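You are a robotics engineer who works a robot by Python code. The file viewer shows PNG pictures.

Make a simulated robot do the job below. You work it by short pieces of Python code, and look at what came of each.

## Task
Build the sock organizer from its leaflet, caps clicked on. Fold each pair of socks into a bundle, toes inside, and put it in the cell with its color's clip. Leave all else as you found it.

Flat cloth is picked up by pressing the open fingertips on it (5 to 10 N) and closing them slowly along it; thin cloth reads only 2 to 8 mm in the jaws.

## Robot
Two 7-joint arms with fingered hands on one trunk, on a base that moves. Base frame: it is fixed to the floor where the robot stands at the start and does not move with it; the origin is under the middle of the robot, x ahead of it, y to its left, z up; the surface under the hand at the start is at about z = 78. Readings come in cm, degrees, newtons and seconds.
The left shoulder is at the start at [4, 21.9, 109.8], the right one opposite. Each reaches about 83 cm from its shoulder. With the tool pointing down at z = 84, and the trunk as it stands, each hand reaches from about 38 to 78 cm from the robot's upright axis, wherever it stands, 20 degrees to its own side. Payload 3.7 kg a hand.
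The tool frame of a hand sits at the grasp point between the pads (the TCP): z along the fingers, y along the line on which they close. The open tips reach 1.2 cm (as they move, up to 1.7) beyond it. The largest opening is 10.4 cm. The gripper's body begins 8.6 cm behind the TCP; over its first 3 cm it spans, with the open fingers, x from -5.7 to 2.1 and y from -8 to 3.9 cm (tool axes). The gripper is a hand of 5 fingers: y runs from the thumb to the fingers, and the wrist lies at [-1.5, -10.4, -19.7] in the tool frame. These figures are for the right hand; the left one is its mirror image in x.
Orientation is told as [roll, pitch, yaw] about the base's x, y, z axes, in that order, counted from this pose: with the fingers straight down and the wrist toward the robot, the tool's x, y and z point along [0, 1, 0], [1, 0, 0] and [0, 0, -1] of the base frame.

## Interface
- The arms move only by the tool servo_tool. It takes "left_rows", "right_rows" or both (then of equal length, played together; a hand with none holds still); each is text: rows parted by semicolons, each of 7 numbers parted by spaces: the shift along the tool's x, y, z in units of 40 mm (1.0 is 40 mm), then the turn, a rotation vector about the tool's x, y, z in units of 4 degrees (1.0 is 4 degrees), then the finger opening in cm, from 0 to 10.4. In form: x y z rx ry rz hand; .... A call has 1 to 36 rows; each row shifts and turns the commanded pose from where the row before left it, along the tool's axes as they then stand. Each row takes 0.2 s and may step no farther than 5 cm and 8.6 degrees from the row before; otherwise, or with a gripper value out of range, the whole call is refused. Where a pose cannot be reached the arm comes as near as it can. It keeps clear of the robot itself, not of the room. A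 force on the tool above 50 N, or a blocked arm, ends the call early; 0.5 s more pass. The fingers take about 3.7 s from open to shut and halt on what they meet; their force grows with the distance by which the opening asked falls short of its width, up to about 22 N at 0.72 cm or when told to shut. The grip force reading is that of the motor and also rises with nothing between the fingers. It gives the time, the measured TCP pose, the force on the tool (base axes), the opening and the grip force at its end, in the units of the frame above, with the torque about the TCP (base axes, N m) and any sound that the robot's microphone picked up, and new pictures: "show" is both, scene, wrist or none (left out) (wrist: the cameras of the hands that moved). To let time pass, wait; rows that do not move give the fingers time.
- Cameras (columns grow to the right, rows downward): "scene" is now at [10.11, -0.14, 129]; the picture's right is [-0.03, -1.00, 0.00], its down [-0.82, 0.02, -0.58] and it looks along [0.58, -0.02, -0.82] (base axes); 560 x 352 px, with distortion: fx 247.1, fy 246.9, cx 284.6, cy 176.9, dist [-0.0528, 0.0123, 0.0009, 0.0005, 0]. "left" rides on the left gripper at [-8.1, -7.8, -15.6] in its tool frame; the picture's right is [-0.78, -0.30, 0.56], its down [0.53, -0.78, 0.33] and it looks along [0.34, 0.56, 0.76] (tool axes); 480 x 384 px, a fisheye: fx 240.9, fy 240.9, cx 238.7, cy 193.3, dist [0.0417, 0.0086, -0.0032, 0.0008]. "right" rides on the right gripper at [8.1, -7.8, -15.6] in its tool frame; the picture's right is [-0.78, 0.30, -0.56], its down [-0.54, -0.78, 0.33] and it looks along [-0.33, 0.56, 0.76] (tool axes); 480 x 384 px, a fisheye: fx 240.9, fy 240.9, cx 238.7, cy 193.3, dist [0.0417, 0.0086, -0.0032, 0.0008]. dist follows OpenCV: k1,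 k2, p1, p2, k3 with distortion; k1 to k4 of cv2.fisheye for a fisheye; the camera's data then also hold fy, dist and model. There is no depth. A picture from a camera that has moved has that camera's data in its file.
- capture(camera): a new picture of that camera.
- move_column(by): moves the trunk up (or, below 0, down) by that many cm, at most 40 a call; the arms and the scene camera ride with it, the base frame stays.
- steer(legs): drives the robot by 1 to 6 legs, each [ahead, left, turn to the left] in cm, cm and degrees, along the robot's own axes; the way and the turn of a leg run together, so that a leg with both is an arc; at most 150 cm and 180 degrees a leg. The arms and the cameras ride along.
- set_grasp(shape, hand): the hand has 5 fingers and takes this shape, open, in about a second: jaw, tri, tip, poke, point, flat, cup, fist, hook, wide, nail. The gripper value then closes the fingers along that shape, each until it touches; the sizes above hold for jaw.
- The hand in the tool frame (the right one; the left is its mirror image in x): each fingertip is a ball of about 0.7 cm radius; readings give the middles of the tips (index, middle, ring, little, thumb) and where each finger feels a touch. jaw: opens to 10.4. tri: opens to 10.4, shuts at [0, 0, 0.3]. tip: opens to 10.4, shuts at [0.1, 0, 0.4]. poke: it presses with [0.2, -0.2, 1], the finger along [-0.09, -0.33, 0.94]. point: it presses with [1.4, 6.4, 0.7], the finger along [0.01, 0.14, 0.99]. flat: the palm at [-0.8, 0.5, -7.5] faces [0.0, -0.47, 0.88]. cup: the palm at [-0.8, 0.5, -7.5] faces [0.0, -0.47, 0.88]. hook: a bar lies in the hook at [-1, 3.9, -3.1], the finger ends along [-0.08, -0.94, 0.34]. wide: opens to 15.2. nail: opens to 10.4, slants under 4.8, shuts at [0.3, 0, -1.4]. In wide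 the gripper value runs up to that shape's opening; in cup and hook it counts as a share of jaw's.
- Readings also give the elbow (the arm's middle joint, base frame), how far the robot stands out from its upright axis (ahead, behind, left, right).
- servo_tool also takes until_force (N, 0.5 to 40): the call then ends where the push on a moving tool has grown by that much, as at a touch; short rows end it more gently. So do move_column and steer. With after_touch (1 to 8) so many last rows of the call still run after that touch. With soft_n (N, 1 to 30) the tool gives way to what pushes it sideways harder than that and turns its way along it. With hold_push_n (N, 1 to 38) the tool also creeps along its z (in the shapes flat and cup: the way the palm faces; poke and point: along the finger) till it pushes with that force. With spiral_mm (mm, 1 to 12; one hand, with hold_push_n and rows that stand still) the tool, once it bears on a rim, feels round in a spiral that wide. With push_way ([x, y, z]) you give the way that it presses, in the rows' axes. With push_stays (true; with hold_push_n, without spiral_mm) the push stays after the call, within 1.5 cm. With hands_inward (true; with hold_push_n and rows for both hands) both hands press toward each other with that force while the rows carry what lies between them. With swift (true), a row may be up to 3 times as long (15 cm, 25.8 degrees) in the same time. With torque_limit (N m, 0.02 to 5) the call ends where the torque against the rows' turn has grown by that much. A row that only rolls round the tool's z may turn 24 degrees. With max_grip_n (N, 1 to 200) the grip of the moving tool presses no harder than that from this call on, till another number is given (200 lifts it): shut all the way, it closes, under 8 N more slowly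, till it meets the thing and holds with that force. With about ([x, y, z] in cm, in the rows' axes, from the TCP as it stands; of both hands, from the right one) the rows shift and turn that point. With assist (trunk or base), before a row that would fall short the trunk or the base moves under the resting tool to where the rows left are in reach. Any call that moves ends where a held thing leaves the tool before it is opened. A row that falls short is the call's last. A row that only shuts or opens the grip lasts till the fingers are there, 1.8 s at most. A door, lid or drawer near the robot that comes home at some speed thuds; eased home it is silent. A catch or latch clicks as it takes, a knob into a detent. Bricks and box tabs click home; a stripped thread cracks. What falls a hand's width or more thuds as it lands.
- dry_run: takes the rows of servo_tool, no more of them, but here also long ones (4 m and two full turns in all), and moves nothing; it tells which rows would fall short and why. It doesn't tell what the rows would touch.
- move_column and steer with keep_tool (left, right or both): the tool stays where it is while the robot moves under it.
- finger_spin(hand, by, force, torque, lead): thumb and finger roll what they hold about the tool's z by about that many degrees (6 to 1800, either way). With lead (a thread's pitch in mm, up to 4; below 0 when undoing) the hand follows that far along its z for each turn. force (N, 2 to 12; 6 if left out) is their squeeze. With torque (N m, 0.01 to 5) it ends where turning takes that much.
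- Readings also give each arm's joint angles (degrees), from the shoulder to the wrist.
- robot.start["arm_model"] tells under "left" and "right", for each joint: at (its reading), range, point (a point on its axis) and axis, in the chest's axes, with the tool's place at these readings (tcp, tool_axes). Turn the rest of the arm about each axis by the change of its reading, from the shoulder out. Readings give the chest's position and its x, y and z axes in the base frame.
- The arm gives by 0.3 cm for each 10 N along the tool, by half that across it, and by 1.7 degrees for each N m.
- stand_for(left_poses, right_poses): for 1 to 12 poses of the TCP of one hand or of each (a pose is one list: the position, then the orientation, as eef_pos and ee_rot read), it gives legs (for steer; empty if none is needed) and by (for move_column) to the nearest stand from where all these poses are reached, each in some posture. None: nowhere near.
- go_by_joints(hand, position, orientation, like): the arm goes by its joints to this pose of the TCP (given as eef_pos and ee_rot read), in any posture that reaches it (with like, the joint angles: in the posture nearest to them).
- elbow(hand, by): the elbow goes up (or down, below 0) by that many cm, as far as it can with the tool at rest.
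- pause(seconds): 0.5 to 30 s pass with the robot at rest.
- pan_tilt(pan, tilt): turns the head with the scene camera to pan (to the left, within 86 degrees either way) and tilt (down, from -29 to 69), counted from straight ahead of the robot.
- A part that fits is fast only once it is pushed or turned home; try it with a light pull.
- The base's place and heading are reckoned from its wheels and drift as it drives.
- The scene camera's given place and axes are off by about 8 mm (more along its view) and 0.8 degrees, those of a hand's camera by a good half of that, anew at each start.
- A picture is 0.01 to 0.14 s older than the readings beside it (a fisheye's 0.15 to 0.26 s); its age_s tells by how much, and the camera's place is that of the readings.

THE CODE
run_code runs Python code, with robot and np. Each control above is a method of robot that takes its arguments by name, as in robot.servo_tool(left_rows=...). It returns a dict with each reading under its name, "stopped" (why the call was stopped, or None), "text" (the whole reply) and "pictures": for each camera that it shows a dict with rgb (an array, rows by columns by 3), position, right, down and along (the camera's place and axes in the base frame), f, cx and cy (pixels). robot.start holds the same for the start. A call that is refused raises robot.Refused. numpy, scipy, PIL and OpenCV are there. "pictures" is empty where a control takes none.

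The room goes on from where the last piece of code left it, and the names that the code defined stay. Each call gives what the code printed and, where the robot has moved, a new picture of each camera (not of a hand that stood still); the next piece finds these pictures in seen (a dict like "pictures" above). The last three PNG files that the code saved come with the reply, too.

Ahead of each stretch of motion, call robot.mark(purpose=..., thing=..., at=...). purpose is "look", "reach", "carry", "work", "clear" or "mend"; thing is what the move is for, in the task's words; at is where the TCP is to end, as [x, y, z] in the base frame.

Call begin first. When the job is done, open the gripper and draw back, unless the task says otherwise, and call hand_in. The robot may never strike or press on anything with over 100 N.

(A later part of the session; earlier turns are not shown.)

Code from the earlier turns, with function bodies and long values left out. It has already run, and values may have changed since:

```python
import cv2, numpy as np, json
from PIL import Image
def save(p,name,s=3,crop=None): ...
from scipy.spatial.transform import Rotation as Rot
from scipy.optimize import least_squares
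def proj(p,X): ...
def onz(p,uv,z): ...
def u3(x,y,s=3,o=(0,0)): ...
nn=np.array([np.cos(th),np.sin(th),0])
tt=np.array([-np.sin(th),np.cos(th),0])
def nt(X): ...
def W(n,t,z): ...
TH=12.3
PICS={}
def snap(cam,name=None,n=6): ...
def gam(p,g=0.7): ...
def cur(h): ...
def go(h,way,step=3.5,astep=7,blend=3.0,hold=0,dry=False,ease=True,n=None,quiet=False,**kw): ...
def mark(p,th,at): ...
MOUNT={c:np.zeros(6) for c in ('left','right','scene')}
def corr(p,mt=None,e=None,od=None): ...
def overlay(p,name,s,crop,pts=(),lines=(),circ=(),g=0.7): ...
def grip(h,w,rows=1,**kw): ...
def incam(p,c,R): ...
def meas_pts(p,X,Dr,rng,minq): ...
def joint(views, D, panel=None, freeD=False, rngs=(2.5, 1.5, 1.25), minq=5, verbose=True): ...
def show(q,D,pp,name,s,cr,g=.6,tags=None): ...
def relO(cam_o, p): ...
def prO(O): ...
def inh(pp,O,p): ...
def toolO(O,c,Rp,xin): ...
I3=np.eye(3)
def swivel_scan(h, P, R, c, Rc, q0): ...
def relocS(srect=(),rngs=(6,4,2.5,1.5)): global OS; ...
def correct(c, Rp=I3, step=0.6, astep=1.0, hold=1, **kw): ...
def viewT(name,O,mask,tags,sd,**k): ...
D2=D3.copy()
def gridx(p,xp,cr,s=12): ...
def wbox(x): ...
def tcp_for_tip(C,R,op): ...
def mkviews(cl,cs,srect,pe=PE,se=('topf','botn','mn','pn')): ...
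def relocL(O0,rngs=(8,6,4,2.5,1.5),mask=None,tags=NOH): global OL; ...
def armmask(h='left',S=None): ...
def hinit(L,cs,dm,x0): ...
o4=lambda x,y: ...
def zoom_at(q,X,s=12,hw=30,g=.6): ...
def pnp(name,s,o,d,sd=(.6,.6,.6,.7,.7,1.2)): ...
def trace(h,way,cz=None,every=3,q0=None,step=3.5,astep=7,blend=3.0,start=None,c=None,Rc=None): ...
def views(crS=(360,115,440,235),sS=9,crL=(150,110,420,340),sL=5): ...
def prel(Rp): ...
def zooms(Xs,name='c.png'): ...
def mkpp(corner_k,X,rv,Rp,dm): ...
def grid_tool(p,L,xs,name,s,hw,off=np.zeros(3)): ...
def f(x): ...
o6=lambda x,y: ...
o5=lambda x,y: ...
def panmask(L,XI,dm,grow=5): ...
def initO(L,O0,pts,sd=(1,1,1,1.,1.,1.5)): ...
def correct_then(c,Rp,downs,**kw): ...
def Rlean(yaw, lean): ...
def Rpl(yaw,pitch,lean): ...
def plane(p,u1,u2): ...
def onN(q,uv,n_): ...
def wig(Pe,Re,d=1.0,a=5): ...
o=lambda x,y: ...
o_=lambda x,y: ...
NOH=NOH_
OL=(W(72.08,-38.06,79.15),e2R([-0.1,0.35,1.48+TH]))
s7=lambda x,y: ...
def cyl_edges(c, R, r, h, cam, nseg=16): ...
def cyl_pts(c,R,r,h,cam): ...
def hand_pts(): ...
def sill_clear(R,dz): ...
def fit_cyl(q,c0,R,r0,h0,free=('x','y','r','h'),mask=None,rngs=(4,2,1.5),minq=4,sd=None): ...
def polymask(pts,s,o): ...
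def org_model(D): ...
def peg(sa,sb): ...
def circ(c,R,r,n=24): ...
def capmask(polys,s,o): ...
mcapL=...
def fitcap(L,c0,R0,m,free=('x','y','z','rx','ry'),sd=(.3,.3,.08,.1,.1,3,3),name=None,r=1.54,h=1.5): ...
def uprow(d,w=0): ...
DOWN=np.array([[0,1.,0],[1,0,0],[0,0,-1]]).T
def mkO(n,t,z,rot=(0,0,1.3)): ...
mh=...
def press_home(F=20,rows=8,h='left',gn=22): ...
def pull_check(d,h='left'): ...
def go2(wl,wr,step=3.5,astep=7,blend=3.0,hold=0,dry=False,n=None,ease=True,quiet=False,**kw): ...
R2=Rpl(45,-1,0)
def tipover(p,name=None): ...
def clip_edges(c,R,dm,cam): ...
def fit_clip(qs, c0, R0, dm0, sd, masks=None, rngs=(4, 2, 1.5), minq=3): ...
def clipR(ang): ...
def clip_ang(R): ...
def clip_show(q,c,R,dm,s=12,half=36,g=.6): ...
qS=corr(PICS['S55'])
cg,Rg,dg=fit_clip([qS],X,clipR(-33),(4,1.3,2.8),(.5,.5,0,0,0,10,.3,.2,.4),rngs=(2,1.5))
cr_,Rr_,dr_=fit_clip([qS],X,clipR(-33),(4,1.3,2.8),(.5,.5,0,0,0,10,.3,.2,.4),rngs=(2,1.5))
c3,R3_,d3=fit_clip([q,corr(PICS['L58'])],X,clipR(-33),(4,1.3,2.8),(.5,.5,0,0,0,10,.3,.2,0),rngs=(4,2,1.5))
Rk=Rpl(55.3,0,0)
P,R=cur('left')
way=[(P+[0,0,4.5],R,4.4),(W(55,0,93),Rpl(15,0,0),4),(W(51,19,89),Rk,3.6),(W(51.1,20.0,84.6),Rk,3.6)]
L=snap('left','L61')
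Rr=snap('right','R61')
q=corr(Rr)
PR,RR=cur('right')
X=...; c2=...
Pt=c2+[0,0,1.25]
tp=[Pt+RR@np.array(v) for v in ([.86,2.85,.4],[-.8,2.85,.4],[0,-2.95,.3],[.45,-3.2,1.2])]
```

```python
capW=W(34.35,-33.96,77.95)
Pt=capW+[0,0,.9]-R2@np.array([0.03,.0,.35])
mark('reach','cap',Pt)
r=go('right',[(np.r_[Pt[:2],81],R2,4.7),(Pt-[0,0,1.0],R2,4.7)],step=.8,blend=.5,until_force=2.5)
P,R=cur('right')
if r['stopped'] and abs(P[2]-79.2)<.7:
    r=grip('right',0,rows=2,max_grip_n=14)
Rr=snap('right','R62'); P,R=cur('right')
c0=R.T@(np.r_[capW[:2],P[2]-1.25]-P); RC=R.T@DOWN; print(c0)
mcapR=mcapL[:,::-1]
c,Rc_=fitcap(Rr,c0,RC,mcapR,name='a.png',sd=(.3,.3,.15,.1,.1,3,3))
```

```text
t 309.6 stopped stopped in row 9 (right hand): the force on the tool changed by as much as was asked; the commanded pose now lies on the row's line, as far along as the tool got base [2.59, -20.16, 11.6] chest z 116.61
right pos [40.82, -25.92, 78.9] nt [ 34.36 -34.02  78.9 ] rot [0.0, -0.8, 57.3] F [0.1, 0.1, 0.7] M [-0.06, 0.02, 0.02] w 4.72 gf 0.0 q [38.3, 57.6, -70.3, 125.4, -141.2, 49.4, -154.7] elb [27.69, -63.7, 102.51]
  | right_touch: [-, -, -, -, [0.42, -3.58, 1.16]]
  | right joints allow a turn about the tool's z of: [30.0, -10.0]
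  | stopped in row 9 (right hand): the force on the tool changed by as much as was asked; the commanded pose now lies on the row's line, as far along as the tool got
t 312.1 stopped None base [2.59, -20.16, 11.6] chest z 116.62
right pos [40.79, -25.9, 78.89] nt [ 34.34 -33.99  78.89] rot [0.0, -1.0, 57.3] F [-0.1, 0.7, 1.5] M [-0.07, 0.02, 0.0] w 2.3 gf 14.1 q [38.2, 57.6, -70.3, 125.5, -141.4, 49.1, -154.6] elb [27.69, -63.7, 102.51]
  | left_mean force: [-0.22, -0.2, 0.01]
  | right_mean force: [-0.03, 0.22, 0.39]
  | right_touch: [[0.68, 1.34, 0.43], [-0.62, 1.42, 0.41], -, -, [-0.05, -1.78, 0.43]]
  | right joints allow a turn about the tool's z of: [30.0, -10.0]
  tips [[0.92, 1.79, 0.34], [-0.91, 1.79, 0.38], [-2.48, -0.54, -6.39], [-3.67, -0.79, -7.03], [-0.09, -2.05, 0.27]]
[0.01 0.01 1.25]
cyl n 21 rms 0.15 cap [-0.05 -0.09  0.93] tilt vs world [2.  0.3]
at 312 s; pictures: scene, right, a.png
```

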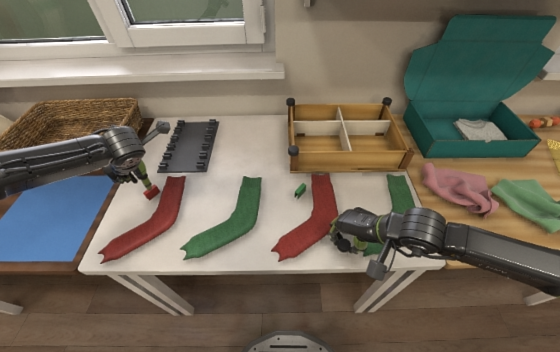

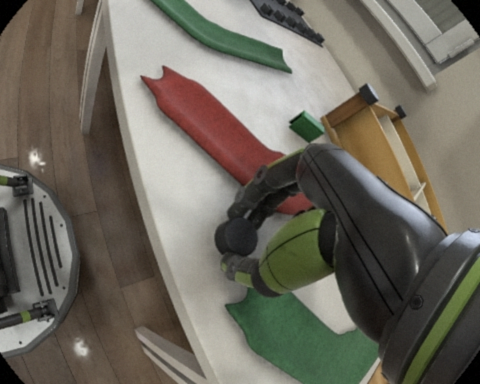

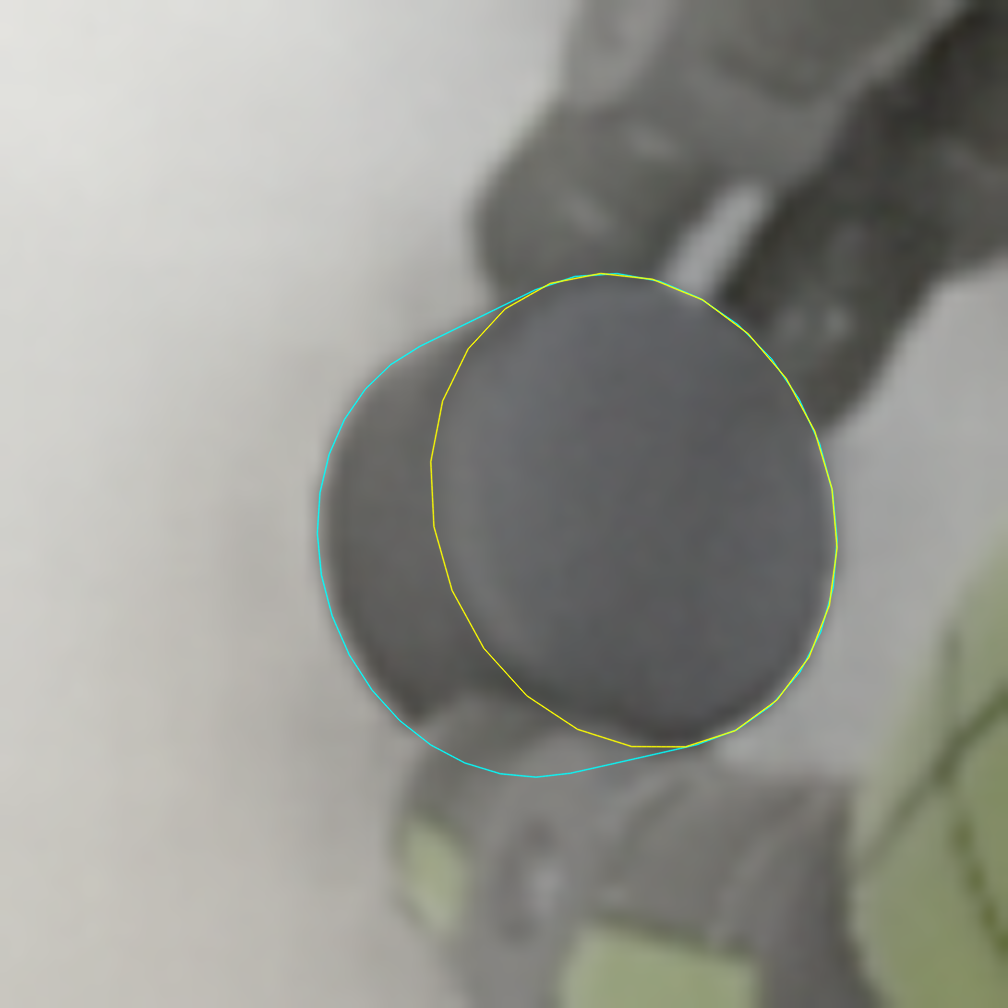

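```python
MOUNT['right']=MOUNT['right']+np.array([0,0.05,.45,0,0,0])
c,Rc_=fitcap(Rr,c0,RC,mcapR,name=None,sd=(.3,.3,.15,.1,.1,3,3)); cC=c; RC=Rc_
P,R=cur('right'); RB=Rpl(15,-1,0)
way=[(P+[0,0,6],R,0),(W(48,-46,91.5),Rpl(25,-1,0),0),(W(60.6,-57.0,91.3),RB,0)]
trace('right',way,every=4)
mark('carry','cap',way[-1][0])
r=go('right',way,step=3.2,hold=2)
Rr=snap('right','R63'); save(gam(Rr,.6),'a.png',2)
```

```text
cyl n 21 rms 0.17 cap [-0.21  0.1   1.27] tilt vs world [1.3 0.1]
0 [ 34. -34.  80.] [  39   58  -70  126 -140   50 -155] err 0.00 mg 17
4 [ 40. -39.  87.] [  49   63  -63  125 -124   56 -156] err 0.01 mg 16
8 [ 49. -47.  91.] [  57   62  -59  107 -115   59 -162] err 0.01 mg 10
12 [ 58. -55.  91.] [  88   57  -98   80  -97   42 -169] err 1.04 mg 3
14 [ 61. -57.  91.] [  96   53 -112   75  -91   36 -169] err 1.93 mg 3
t 316.0 stopped None base [2.58, -20.16, 11.6] chest z 116.5
right pos [67.94, -41.03, 91.32] nt [ 57.64 -54.56  91.32] rot [-0.3, -1.0, 29.4] F [-0.1, 0.4, -0.3] M [-0.05, -0.02, -0.01] w 2.27 gf 13.9 q [95.8, 56.8, -109.4, 80.9, -89.8, 38.4, -171.9] elb [34.39, -62.1, 117.81]
  | right_touch: [[0.71, 1.42, 0.34], [-0.72, 1.36, 0.33], -, -, [0.09, -1.71, 0.33]]
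  | right hand out of reach, approached as far as the arm can: row 14 (row 14: joint 7 at its end (1 is at the shoulder); short by 1.1 cm and 0.0 degrees)
  | right joints allow a turn about the tool's z of: [140.0, 0.0]
at 316 s; pictures: scene, right, a.png
```

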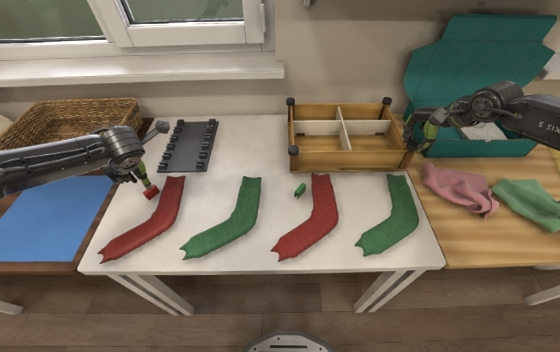

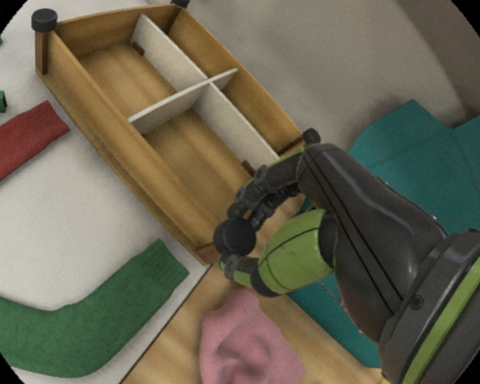

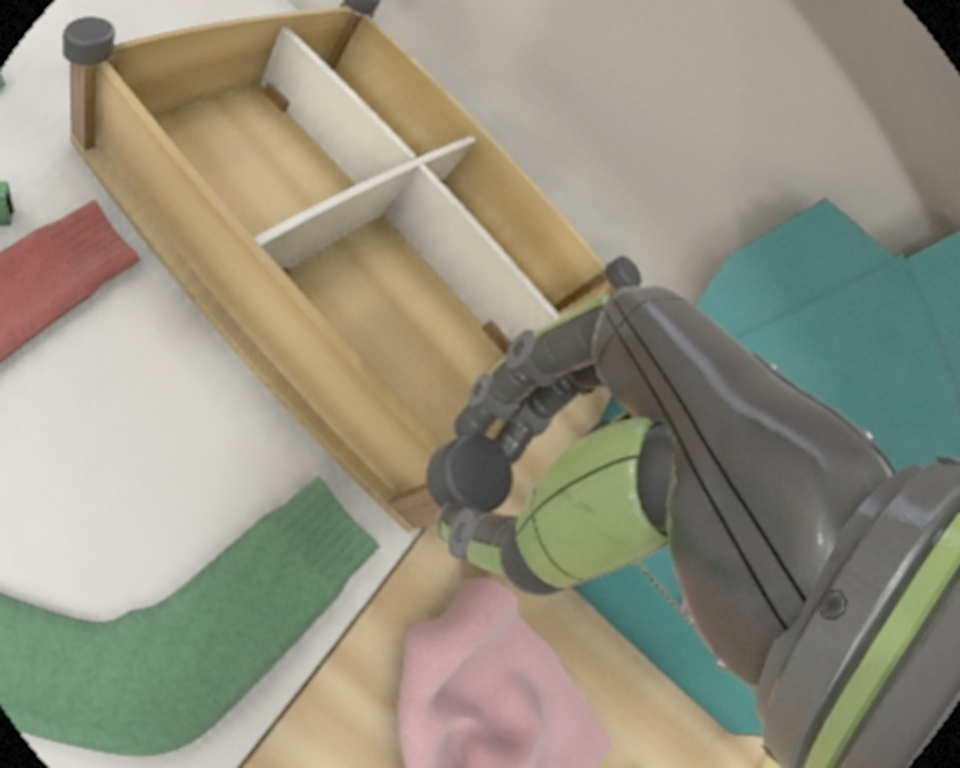

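```python
P,R=cur('right')
for yw in (-10,-25):
    RB=Rpl(yw,-1,0)
    way=[(W(60.6,-57.0,91.3),RB,0),(W(60.6,-57.0,86.5),RB,0)]
    q1=trace('right',way,every=4)
    r=go('right',way,dry=True)
Rg=Rpl(52.7,0,0)
q2=trace('right',[(W(60.6,-57,92),RB,4),(W(52,-28,91),Rpl(45,0,0),4),(W(51.1,-24,80),Rg,4),(W(51.1,-24,90),Rg,0),(W(60.5,-47.5,92),Rpl(1,0,0),0),(W(60.5,-47.5,85),Rpl(1,0,0),0)],q0=q1,start=(way[-1][0],RB),every=3)
```

```text
0 [ 58. -55.  91.] [  96   56 -110   80  -92   38 -168] err 0.01 mg 4
4 [ 60. -57.  91.] [  97   51 -113   77 -109   43 -135] err 0.02 mg 34
7 [ 61. -57.  86.] [  92   49 -114   74 -114   40 -128] err 0.00 mg 33
8 every row is in reach
right fingertips at the last pose, as now bent (base frame): [[73.0, -41.8, 86.1], [73.0, -43.7, 86.2], [70.8, -45.3, 93.0], [70.7, -46.5, 93.6], [69.2, -42.7, 86.1]]
0 [ 58. -55.  91.] [  96   56 -110   81  -92   38 -168] err 0.01 mg 4
4 [ 60. -56.  91.] [  97   52 -112   81 -113   46 -129] err 0.02 mg 35
8 [ 61. -57.  87.] [  93   47 -114   76 -121   51 -108] err 0.01 mg 33
9 [ 61. -57.  86.] [  92   46 -114   75 -122   50 -108] err 0.00 mg 33
10 every row is in reach
right fingertips at the last pose, as now bent (base frame): [[73.2, -42.2, 86.1], [72.7, -44.1, 86.2], [70.2, -45.1, 93.0], [69.8, -46.2, 93.6], [69.3, -42.2, 86.2]]
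0 [ 61. -57.  88.] [  93   47 -113   76 -121   51 -109] err 0.00 mg 34
3 [ 59. -53.  92.] [  98   49 -112   84 -118   53 -116] err 0.00 mg 35
6 [ 57. -44.  92.] [  98   47 -112   93 -115   47 -127] err 0.01 mg 35
9 [ 54. -36.  91.] [  98   42 -111   95 -109   41 -142] err 0.02 mg 30
12 [ 52. -28.  90.] [  95   34 -110   93 -100   37 -160] err 0.02 mg 12
15 [ 51. -24.  82.] [  85   27 -112   86 -102   30 -166] err 0.01 mg 6
18 [ 51. -24.  89.] [  93   30 -109   91  -96   36 -167] err 0.01 mg 5
21 [ 54. -32.  91.] [  96   38 -110   92 -103   39 -152] err 0.02 mg 20
24 [ 58. -42.  92.] [  97   43 -111   87 -108   43 -139] err 0.01 mg 33
27 [ 61. -48.  88.] [  94   43 -113   79 -112   42 -130] err 0.01 mg 34
29 [ 61. -48.  85.] [  90   42 -113   77 -115   39 -128] err 0.00 mg 34
at 316 s; pictures: scene
```

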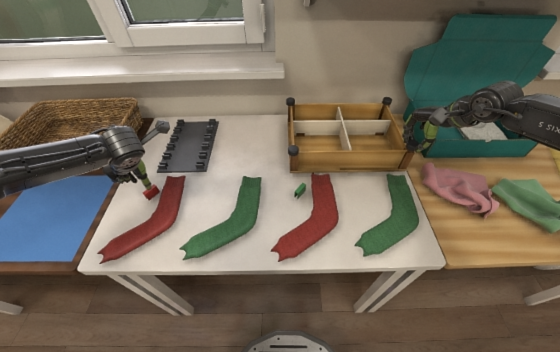

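```python
RB=Rpl(-10,-1,0)
mark('carry','cap',W(60.6,-57,90.8))
r=go('right',[(W(60.6,-57.0,90.8),RB,0)],step=2.5,astep=6,hold=2)
def relocH(h,O0,rngs=(3,2,1.5),mask=None,tags=NOH,sd=(.7,.7,.6,.5,.5,1.),name=None):
    global OL
    L=snap(h,name); v=dict(p=incam(corr(L),*O0),mask=mask,tags=tags,sd=np.array(sd))
    cams_,_,_=joint([v],D2,None,rngs=rngs); OL=relO(cams_[0],L); prO(OL); return L,cams_[0]
Rr=snap('right','R64'); save(gam(Rr,.6),'a.png',2)
O0=mkO(72.9,-39.35,78.7,(0,0,1.1))
qq=incam(corr(Rr),*O0); im=show(qq,D2,None,'b.png',3,(0,0,340,300))
```

```text
t 317.9 stopped None base [2.59, -20.16, 11.6] chest z 116.5
right pos [71.3, -42.81, 90.76] nt [ 60.54 -57.02  90.76] rot [0.4, -1.0, 2.4] F [-0.2, 0.3, -0.2] M [-0.04, -0.03, -0.01] w 2.09 gf 13.8 q [96.5, 51.5, -112.4, 77.4, -110.5, 44.3, -131.4] elb [36.2, -59.8, 118.21]
  | left_mean force: [-0.3, 0.06, -0.19]
  | right_mean force: [-0.15, 0.29, -0.2]
  | right_touch: [[0.61, 1.27, 0.42], [-0.65, 1.31, 0.39], -, -, [-0.06, -1.64, 0.46]]
  | right joints allow a turn about the tool's z of: [100.0, -20.0]
at 318 s; pictures: scene, right, a.png, b.png
```

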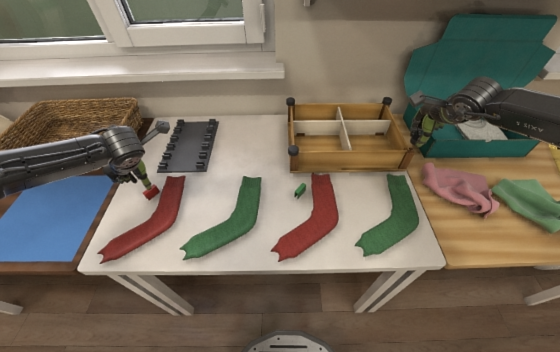

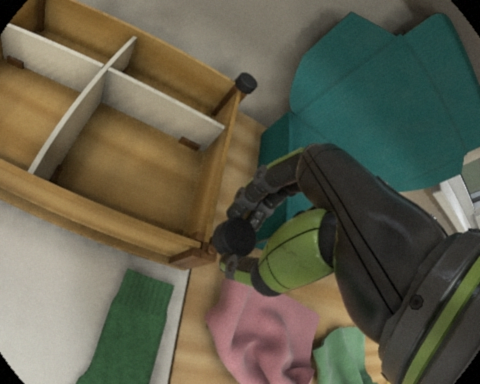

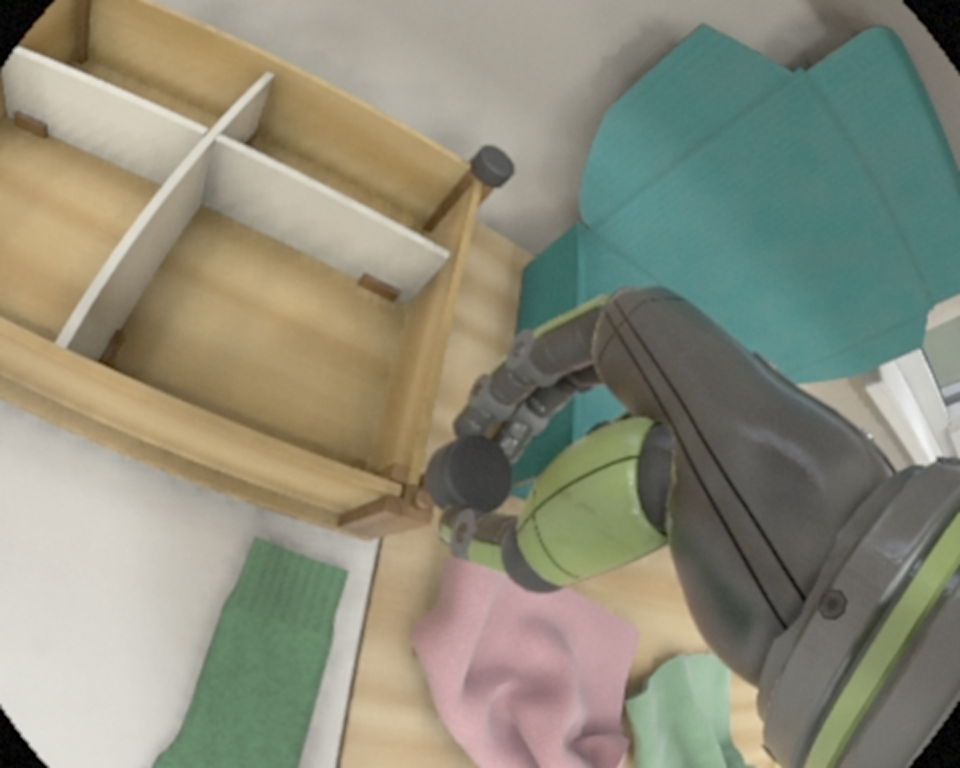

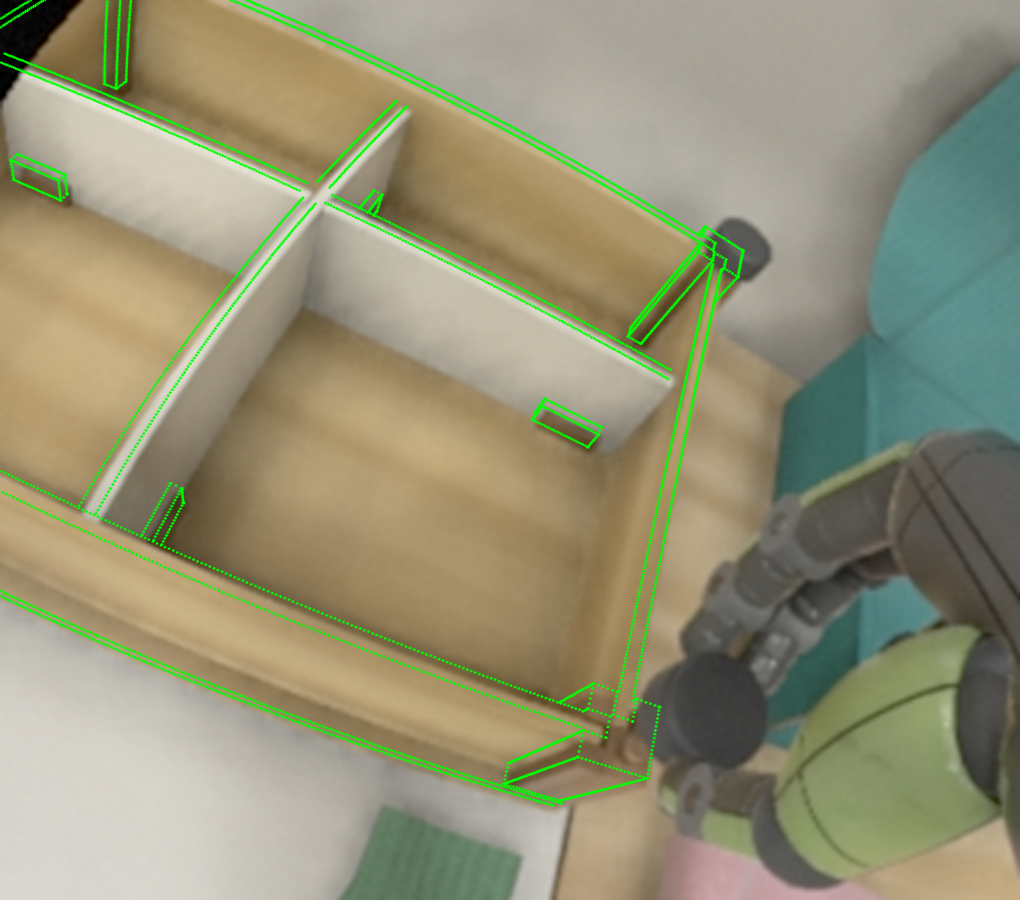

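```python
mhR=mh[:,::-1].copy()
mhR=mhR|polymask([(215,225),(230,195),(300,135),(340,140),(480,230),(480,384),(300,300),(215,280)],1,(0,0))
Rr,cR=relocH('right',O0,rngs=(4,3,2,1.5),mask=mhR,name='R64')
qq=incam(corr(Rr),*OL); im=show(qq,D2,None,'b.png',3,(0,0,340,300))
c,Rc_=fitcap(Rr,cC,RC,mcapR,name=None,sd=(.3,.3,.15,.1,.1,3,3))
P,R=cur('right'); pg=OL[0]+OL[1]@peg(-1,-1); print(nt(pg),nt(P+R@c))
overlay(qq,'a.png',14,(185,215,260,275),lines=circ(peg(-1,-1),I3,.4)+circ(peg(-1,-1)-[0,0,.7],I3,.4),g=.5);
```

```text
v0o n281 rms0.37
view shifts [[-0.27, -0.09, 0.38, 0.21, -0.53, 0.57]]
org [ 72.81 -39.62  78.32] [-0.53  0.21  0.53]
cyl n 21 rms 0.17 cap [-0.15  0.05  1.38] tilt vs world [ 0.2 -1.9]
[ 60.3 -57.2  85.7] [ 60.59 -57.17  89.38]
at 318 s; pictures: b.png, a.png
```

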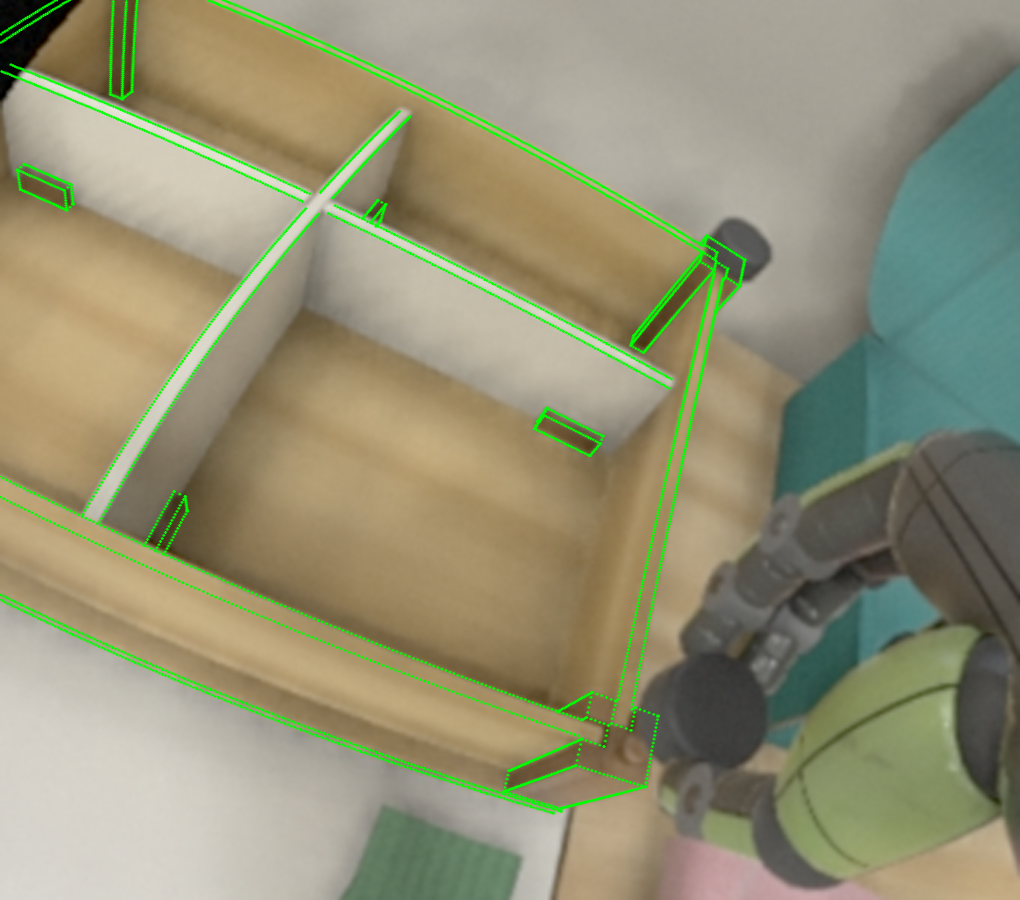

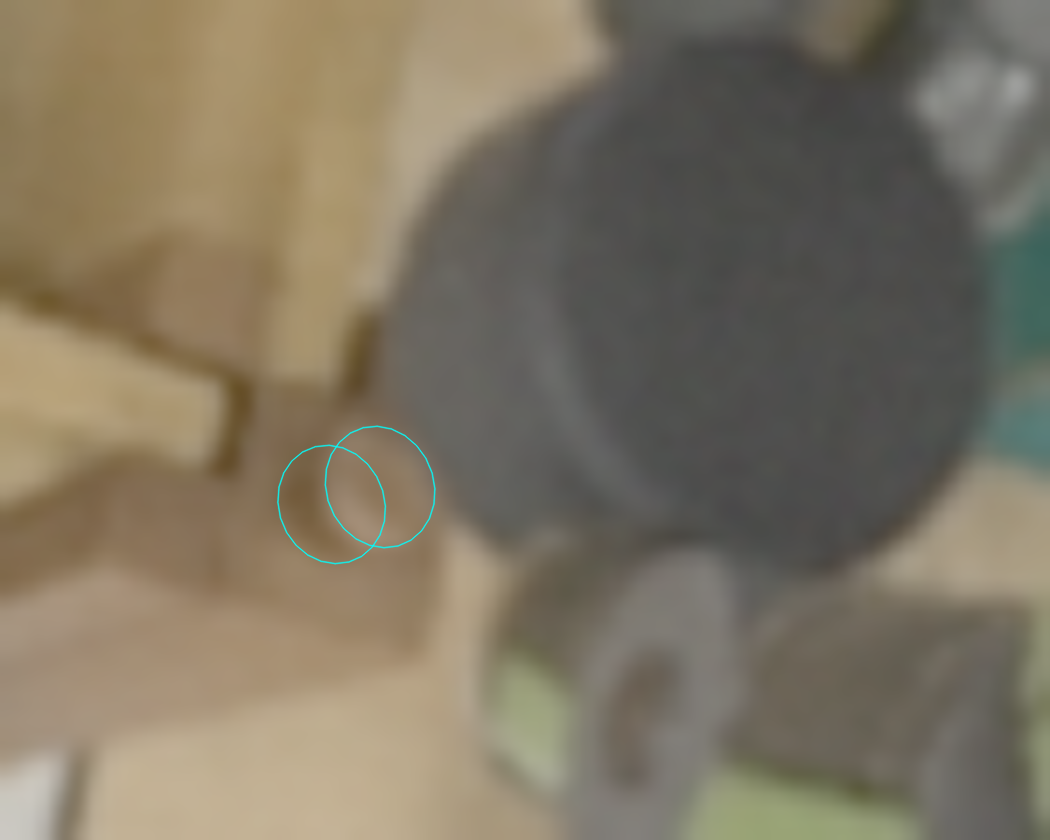

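```python
cC=(cC+c)/2
P,R=cur('right')
Pt=pg-R@cC; print(nt(Pt))
mark('work','cap',Pt)
r=go('right',[(Pt+[0,0,1.9],R,0),(Pt+[0,0,-.6],R,0)],step=.6,blend=.4,until_force=4,hold=1)
Rr,cR=relocH('right',OL,rngs=(4,3,2,1.5),mask=mhR,name='R65')
c,Rc_=fitcap(Rr,cC,RC,mcapR,name=None,sd=(.3,.3,.15,.1,.1,3,3))
def peg_off(h,L,c,sa,sb):
    P,R=cur(h); pgt=OL[0]+OL[1]@(peg(sa,sb)-[0,0,.7]); cb=P+R@c; cam=corr(L)['position']
    print('pegtop',nt(pgt),'cap',nt(cb))
    for dz in (-.3,0,.2,.4,.7):
        k=(cb[2]+dz-cam[2])/(pgt[2]-cam[2]); print(dz,nt(cam+(pgt-cam)*k)-nt(cb))
peg_off('right',Rr,c,-1,-1); save(gam(Rr,.6),'b.png',8,(150,190,280,310))
```

```text
[ 60.23 -57.01  87.02]
t 320.0 stopped stopped in row 8 (right hand): the force on the tool changed by as much as was asked; the commanded pose now lies on the row's line, as far along as the tool got base [2.59, -20.16, 11.6] chest z 116.5
right pos [71.08, -42.81, 88.3] nt [ 60.33 -56.97  88.3 ] rot [0.4, -1.0, 2.5] F [0.2, 0.2, 1.2] M [-0.03, -0.02, 0.0] w 2.09 gf 14.2 q [93.7, 51.1, -112.7, 76.8, -113.0, 41.9, -129.3] elb [36.4, -59.62, 117.19]
  | right_touch: [[0.69, 1.22, 0.35], [-0.6, 1.39, 0.31], -, -, [0.04, -1.57, 0.45]]
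  | right joints allow a turn about the tool's z of: [100.0, -20.0]
  | stopped in row 8 (right hand): the force on the tool changed by as much as was asked; the commanded pose now lies on the row's line, as far along as the tool got
v0o n247 rms0.42
view shifts [[0.01, 0.07, -0.09, -0.01, 0.16, -0.07]]
org [ 72.88 -39.6   78.41] [-0.37  0.2   0.61]
cyl n 20 rms 0.37 cap [-0.11  0.03  1.34] tilt vs world [ 0.7 -1.2]
pegtop [ 60.39 -57.22  86.44] cap [ 60.36 -57.08  86.96]
-0.3 [-0.06 -0.01 -0.3 ]
0 [-0.17  0.15  0.  ]
0.2 [-0.25  0.26  0.2 ]
0.4 [-0.33  0.37  0.4 ]
0.7 [-0.44  0.53  0.7 ]
at 320 s; pictures: scene, right, b.png
```

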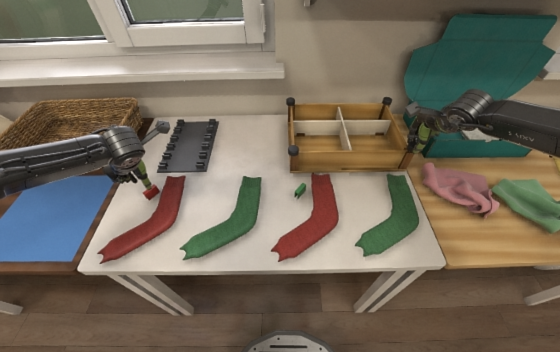

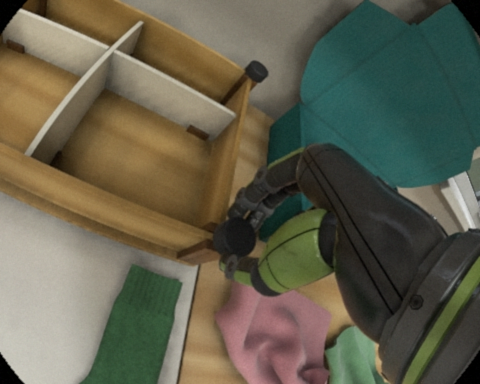

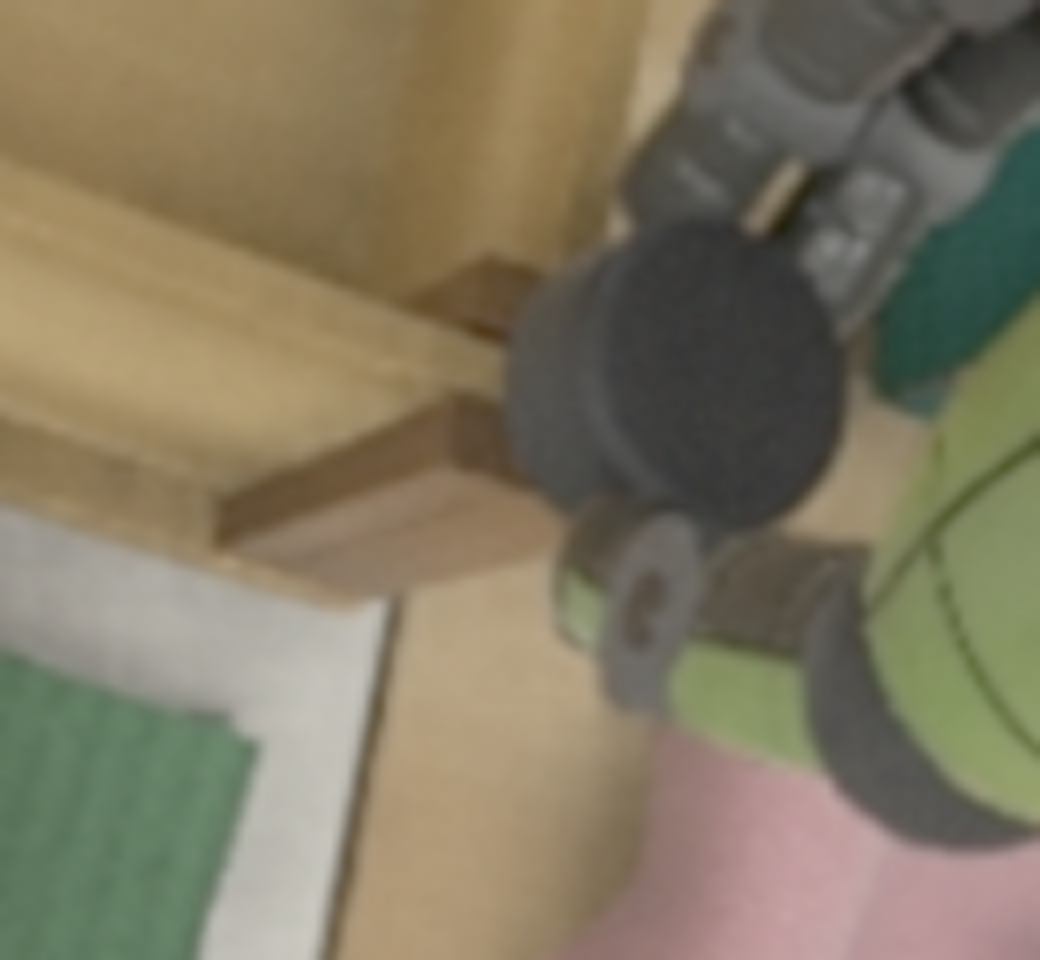

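```python
P,R=cur('right')
P1=P-.21*nn+.17*tt+np.array([0,0,.05])
mark('work','cap',P1-[0,0,1])
r=go('right',[(P1,R,0),(P1-[0,0,1.6],R,0)],step=.3,blend=.05,until_force=4.5,hold=1,ease=False)
Rr,cR=relocH('right',OL,rngs=(4,3,2,1.5),mask=mhR,name='R66')
c,Rc_=fitcap(Rr,cC,RC,mcapR,name=None,sd=(.3,.3,.15,.1,.1,3,3))
peg_off('right',Rr,c,-1,-1)
```

```text
t 321.8 stopped stopped in row 7 (right hand): the force on the tool changed by as much as was asked; the commanded pose now lies on the row's line, as far along as the tool got base [2.59, -20.16, 11.6] chest z 116.5
right pos [70.82, -42.7, 87.61] nt [ 60.1  -56.81  87.61] rot [0.4, -1.0, 2.5] F [0.3, 0.0, 2.0] M [-0.03, -0.02, -0.01] w 2.09 gf 13.8 q [92.9, 51.1, -112.7, 77.3, -114.2, 41.5, -128.1] elb [36.4, -59.61, 116.89]
  | right_touch: [[0.75, 1.4, 0.44], [-0.54, 1.47, 0.48], -, -, [-0.04, -1.6, 0.41]]
  | right joints allow a turn about the tool's z of: [100.0, -20.0]
  | stopped in row 7 (right hand): the force on the tool changed by as much as was asked; the commanded pose now lies on the row's line, as far along as the tool got
v0o n215 rms0.41
view shifts [[0.0, -0.04, -0.02, -0.07, -0.02, 0.0]]
org [ 72.85 -39.6   78.43] [-0.39  0.13  0.61]
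cyl n 20 rms 0.20 cap [-0.08  0.08  1.31] tilt vs world [2.8 0.6]
pegtop [ 60.35 -57.21  86.44] cap [ 60.19 -56.89  86.3 ]
-0.3 [ 0.34 -0.58 -0.3 ]
0 [ 0.22 -0.41  0.  ]
0.2 [ 0.14 -0.29  0.2 ]
0.4 [ 0.05 -0.17  0.4 ]
0.7 [-0.07  0.    0.7 ]
at 322 s; pictures: scene, right
```

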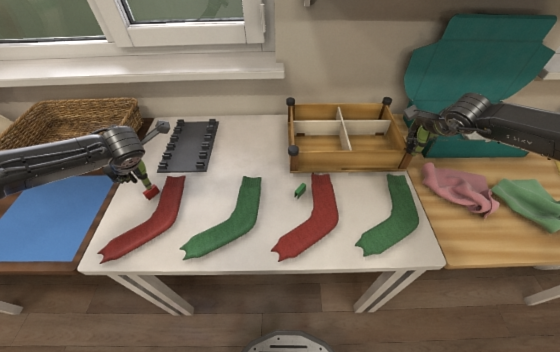

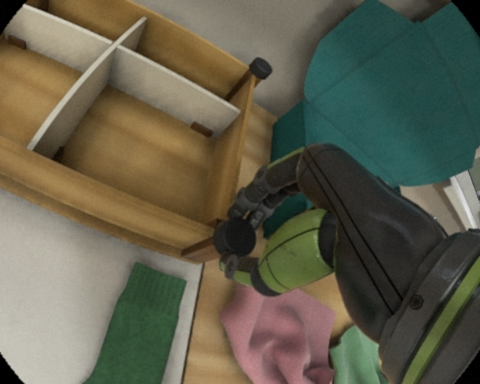

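```python
P,R=cur('right'); mark('work','cap',P-[0,0,.3])
r=press_home(h='right')
if 'snap' in r['text']:
    r=pull_check(1.55,'right')
L=PICS['L61']; q=corr(L)
mk=polymask([(225,262),(248,258),(262,259),(266,275),(255,292),(225,295)],1,(0,0))
for z in (77.8,78.2,78.6):
    X=W(51.1,20,z)
    c3,R3_,d3=fit_clip([q],X,clipR(-34.7),(4,1.3,2.85),(.5,.5,0,0,0,10,.3,.2,.3),masks=[mk],rngs=(6,4,2,1.5)); print(nt(c3),clip_ang(R3_),d3)
Image.fromarray(clip_show(q,c3,R3_,d3,14,36)).save('a.png')
```

```text
t 323.6 stopped None base [2.58, -20.17, 11.6] chest z 116.52
right pos [70.86, -42.67, 87.14] nt [ 60.14 -56.79  87.14] rot [0.6, -1.7, 2.3] F [-3.6, -2.8, 20.3] M [-0.04, 0.04, -0.1] w 2.2 gf 22.4 q [91.7, 50.7, -112.5, 76.3, -115.2, 40.2, -127.2] elb [36.47, -59.4, 116.41]
  | left_mean force: [-0.13, -0.02, -0.35]
  | right_mean force: [-1.83, -1.19, 14.19]
  | right_touch: [[0.8, 1.46, 0.53], [-0.78, 1.34, 0.05], -, -, [0.01, -1.57, 0.23]]
  | right joints allow a turn about the tool's z of: [90.0, -10.0]
  | heard: snap
t 325.1 stopped None base [2.59, -20.16, 11.6] chest z 116.5
right pos [70.85, -42.69, 87.39] nt [ 60.13 -56.8   87.39] rot [0.5, -1.0, 2.2] F [0.0, 0.0, 0.0] M [-0.04, 0.08, -0.05] w 2.05 gf 22.3 q [92.4, 51.1, -112.3, 77.2, -114.6, 41.5, -127.6] elb [36.38, -59.61, 116.71]
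  | left_mean force: [-0.43, -0.38, -0.44]
  | right_mean force: [-0.48, -0.16, 0.62]
  | right_touch: [[0.84, 1.32, 0.43], [-0.63, 1.28, 0.3], -, -, [-0.05, -1.62, 0.31]]
  | right joints allow a turn about the tool's z of: [100.0, -20.0]
clip n 38 rms 0.13 [50.77 19.75 77.8 ] -35.569426580219044 [4.02 1.33 2.87]
clip n 38 rms 0.13 [50.81 19.57 78.2 ] -35.57897529660172 [3.95 1.31 2.82]
clip n 38 rms 0.13 [50.85 19.38 78.6 ] -35.58726357413061 [3.88 1.28 2.76]
at 325 s; pictures: scene, a.png
```

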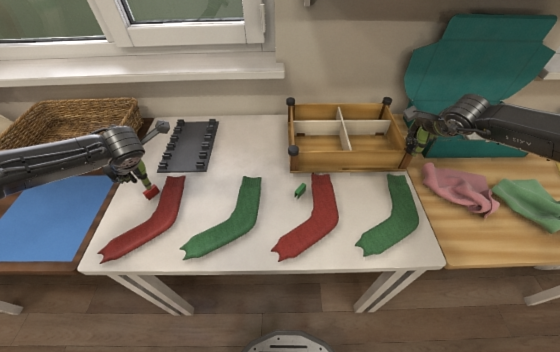

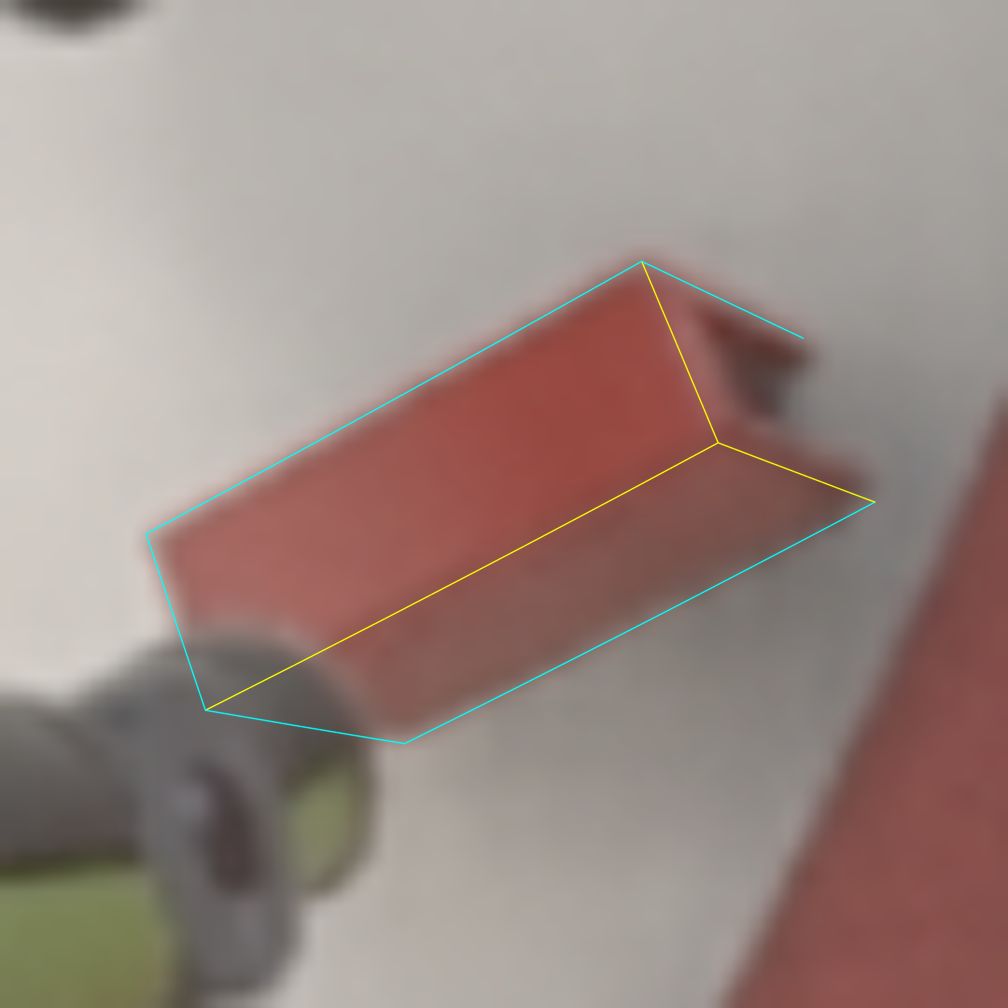

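```python
r=pull_check(.2,'right')
Rg=Rpl(52.5,0,0)
P,R=cur('right')
way=[(P+[0,0,4.5],R,4.4),(W(55,-38,92),Rpl(22,0,0),4),(W(51.3,-25,89),Rpl(50,0,0),3.6),(W(51.1,-24,84.4),Rg,3.6)]
q1=trace('right',way,every=4)
rr=go('right',way,step=3.5,blend=2.5,dry=True)
```

```text
t 325.8 stopped None base [2.59, -20.16, 11.6] chest z 116.51
right pos [70.84, -42.7, 87.43] nt [ 60.12 -56.81  87.43] rot [0.5, -1.0, 2.2] F [0.0, 0.8, -3.5] M [-0.05, 0.05, -0.04] w 2.02 gf 22.2 q [92.5, 51.3, -112.2, 77.4, -114.7, 41.6, -127.6] elb [36.3, -59.7, 116.68]
  | left_mean force: [-0.44, -0.36, -0.42]
  | right_mean force: [0.13, 0.56, -2.68]
  | right_touch: [[0.77, 1.4, 0.42], [-0.75, 1.3, 0.3], -, -, [0.14, -1.55, 0.34]]
  | right joints allow a turn about the tool's z of: [100.0, -20.0]
0 [ 60. -57.  89.] [  94   51 -112   77 -114   43 -129] err 0.00 mg 35
4 [ 58. -48.  92.] [  98   50 -111   89 -111   45 -135] err 0.00 mg 36
8 [ 54. -36.  91.] [  97   42 -110   95 -108   42 -144] err 0.01 mg 28
12 [ 51. -25.  87.] [  91   30 -109   91 -100   35 -164] err 0.02 mg 8
14 [ 51. -24.  84.] [  88   28 -110   88 -100   33 -167] err 0.00 mg 5
15 every row is in reach
right fingertips at the last pose, as now bent (base frame): [[54.7, -10.6, 84.1], [56.5, -11.4, 84.2], [57.0, -14.1, 91.0], [58.0, -14.7, 91.6], [54.1, -14.4, 84.3]]
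at 326 s; pictures: scene
```

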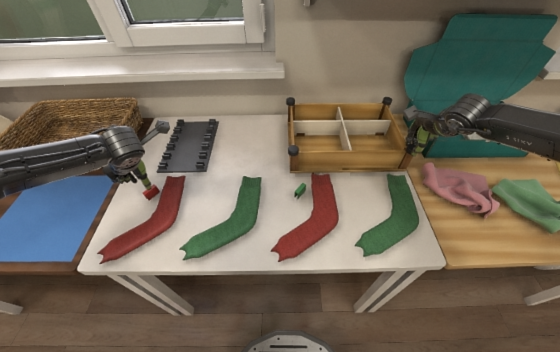

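```python
mark('clear','cap',W(60,-56,92))
r=grip('right',4.4,max_grip_n=12)
P,R=cur('right')
way=[(P+[0,0,4.5],R,4.4),(W(54,-38,92),Rpl(22,0,0),4),(W(50.9,-24.8,89),Rpl(50,0,0),3.6),(W(50.9,-24,84.2),Rg,3.6)]
Rk=Rpl(54.4,0,0)
PL,RL=cur('left'); Pk=W(50.8,19.6,80.35)
wl=[(np.r_[Pk[:2],83],Rk,3.6),(Pk,Rk,3.4)]
mark('reach','clips',Pk)
r=go2(wl,way,step=3.5,blend=2.0,hold=1)
L=snap('left','L67'); Rr=snap('right','R67')
q=corr(L); c3,R3_,d3=fit_clip([q],W(50.8,19.6,78.15),clipR(-35.6),(3.96,1.31,2.83),(.5,.5,.3,0,0,10,0,0,0),masks=[mk],rngs=(6,4,2,1.5)); print(nt(c3),clip_ang(R3_))
P,R=cur('left'); print(R.T@(c3-P))
Image.fromarray(clip_show(q,c3,R3_,d3,9,50)).save('a.png'); save(gam(Rr,.6),'b.png',2)
```

```text
t 327.1 stopped None base [2.59, -20.16, 11.6] chest z 116.5
right pos [70.88, -42.68, 87.61] nt [ 60.16 -56.8   87.61] rot [0.5, -1.2, 2.3] F [-0.1, 0.2, 0.0] M [-0.03, -0.01, 0.0] w 4.5 gf 0.0 q [92.6, 51.3, -112.2, 77.4, -114.7, 41.6, -127.7] elb [36.3, -59.7, 116.79]
  | left_mean force: [-0.44, -0.37, -0.42]
  | right_mean force: [0.03, 0.41, -1.37]
  | right joints allow a turn about the tool's z of: [100.0, -20.0]
  tips [[0.91, 2.9, 0.37], [-0.87, 2.88, 0.4], [-2.46, -0.73, -5.57], [-3.68, -0.64, -6.45], [0.04, -3.1, 0.33]]
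t 331.0 stopped None base [2.59, -20.16, 11.6] chest z 117.25
left pos [45.46, 30.05, 80.32] nt [50.82 19.68 80.32] rot [-0.2, 0.1, 66.6] F [0.0, 0.1, 0.1] M [0.0, 0.01, 0.02] w 3.46 gf 0.1 q [81.5, 56.0, -110.2, 91.4, 44.1, -70.1, 109.3] elb [15.51, 30.6, 113.8]
right pos [54.75, -12.61, 84.15] nt [ 50.81 -23.98  84.15] rot [0.1, 0.4, 64.7] F [-0.1, 0.3, 0.0] M [-0.05, -0.01, 0.01] w 3.78 gf 0.1 q [87.0, 28.2, -110.5, 88.6, -101.4, 31.9, -165.6] elb [41.62, -48.1, 115.1]
  | left joints allow a turn about the tool's z of: [60.0, -100.0]
  | right joints allow a turn about the tool's z of: [0.0, 0.0]
clip n 54 rms 0.19 [50.88 19.63 78.06] -35.38964348845493
[-0.07  0.    2.26]
at 331 s; pictures: scene, right, left, a.png, b.png
```

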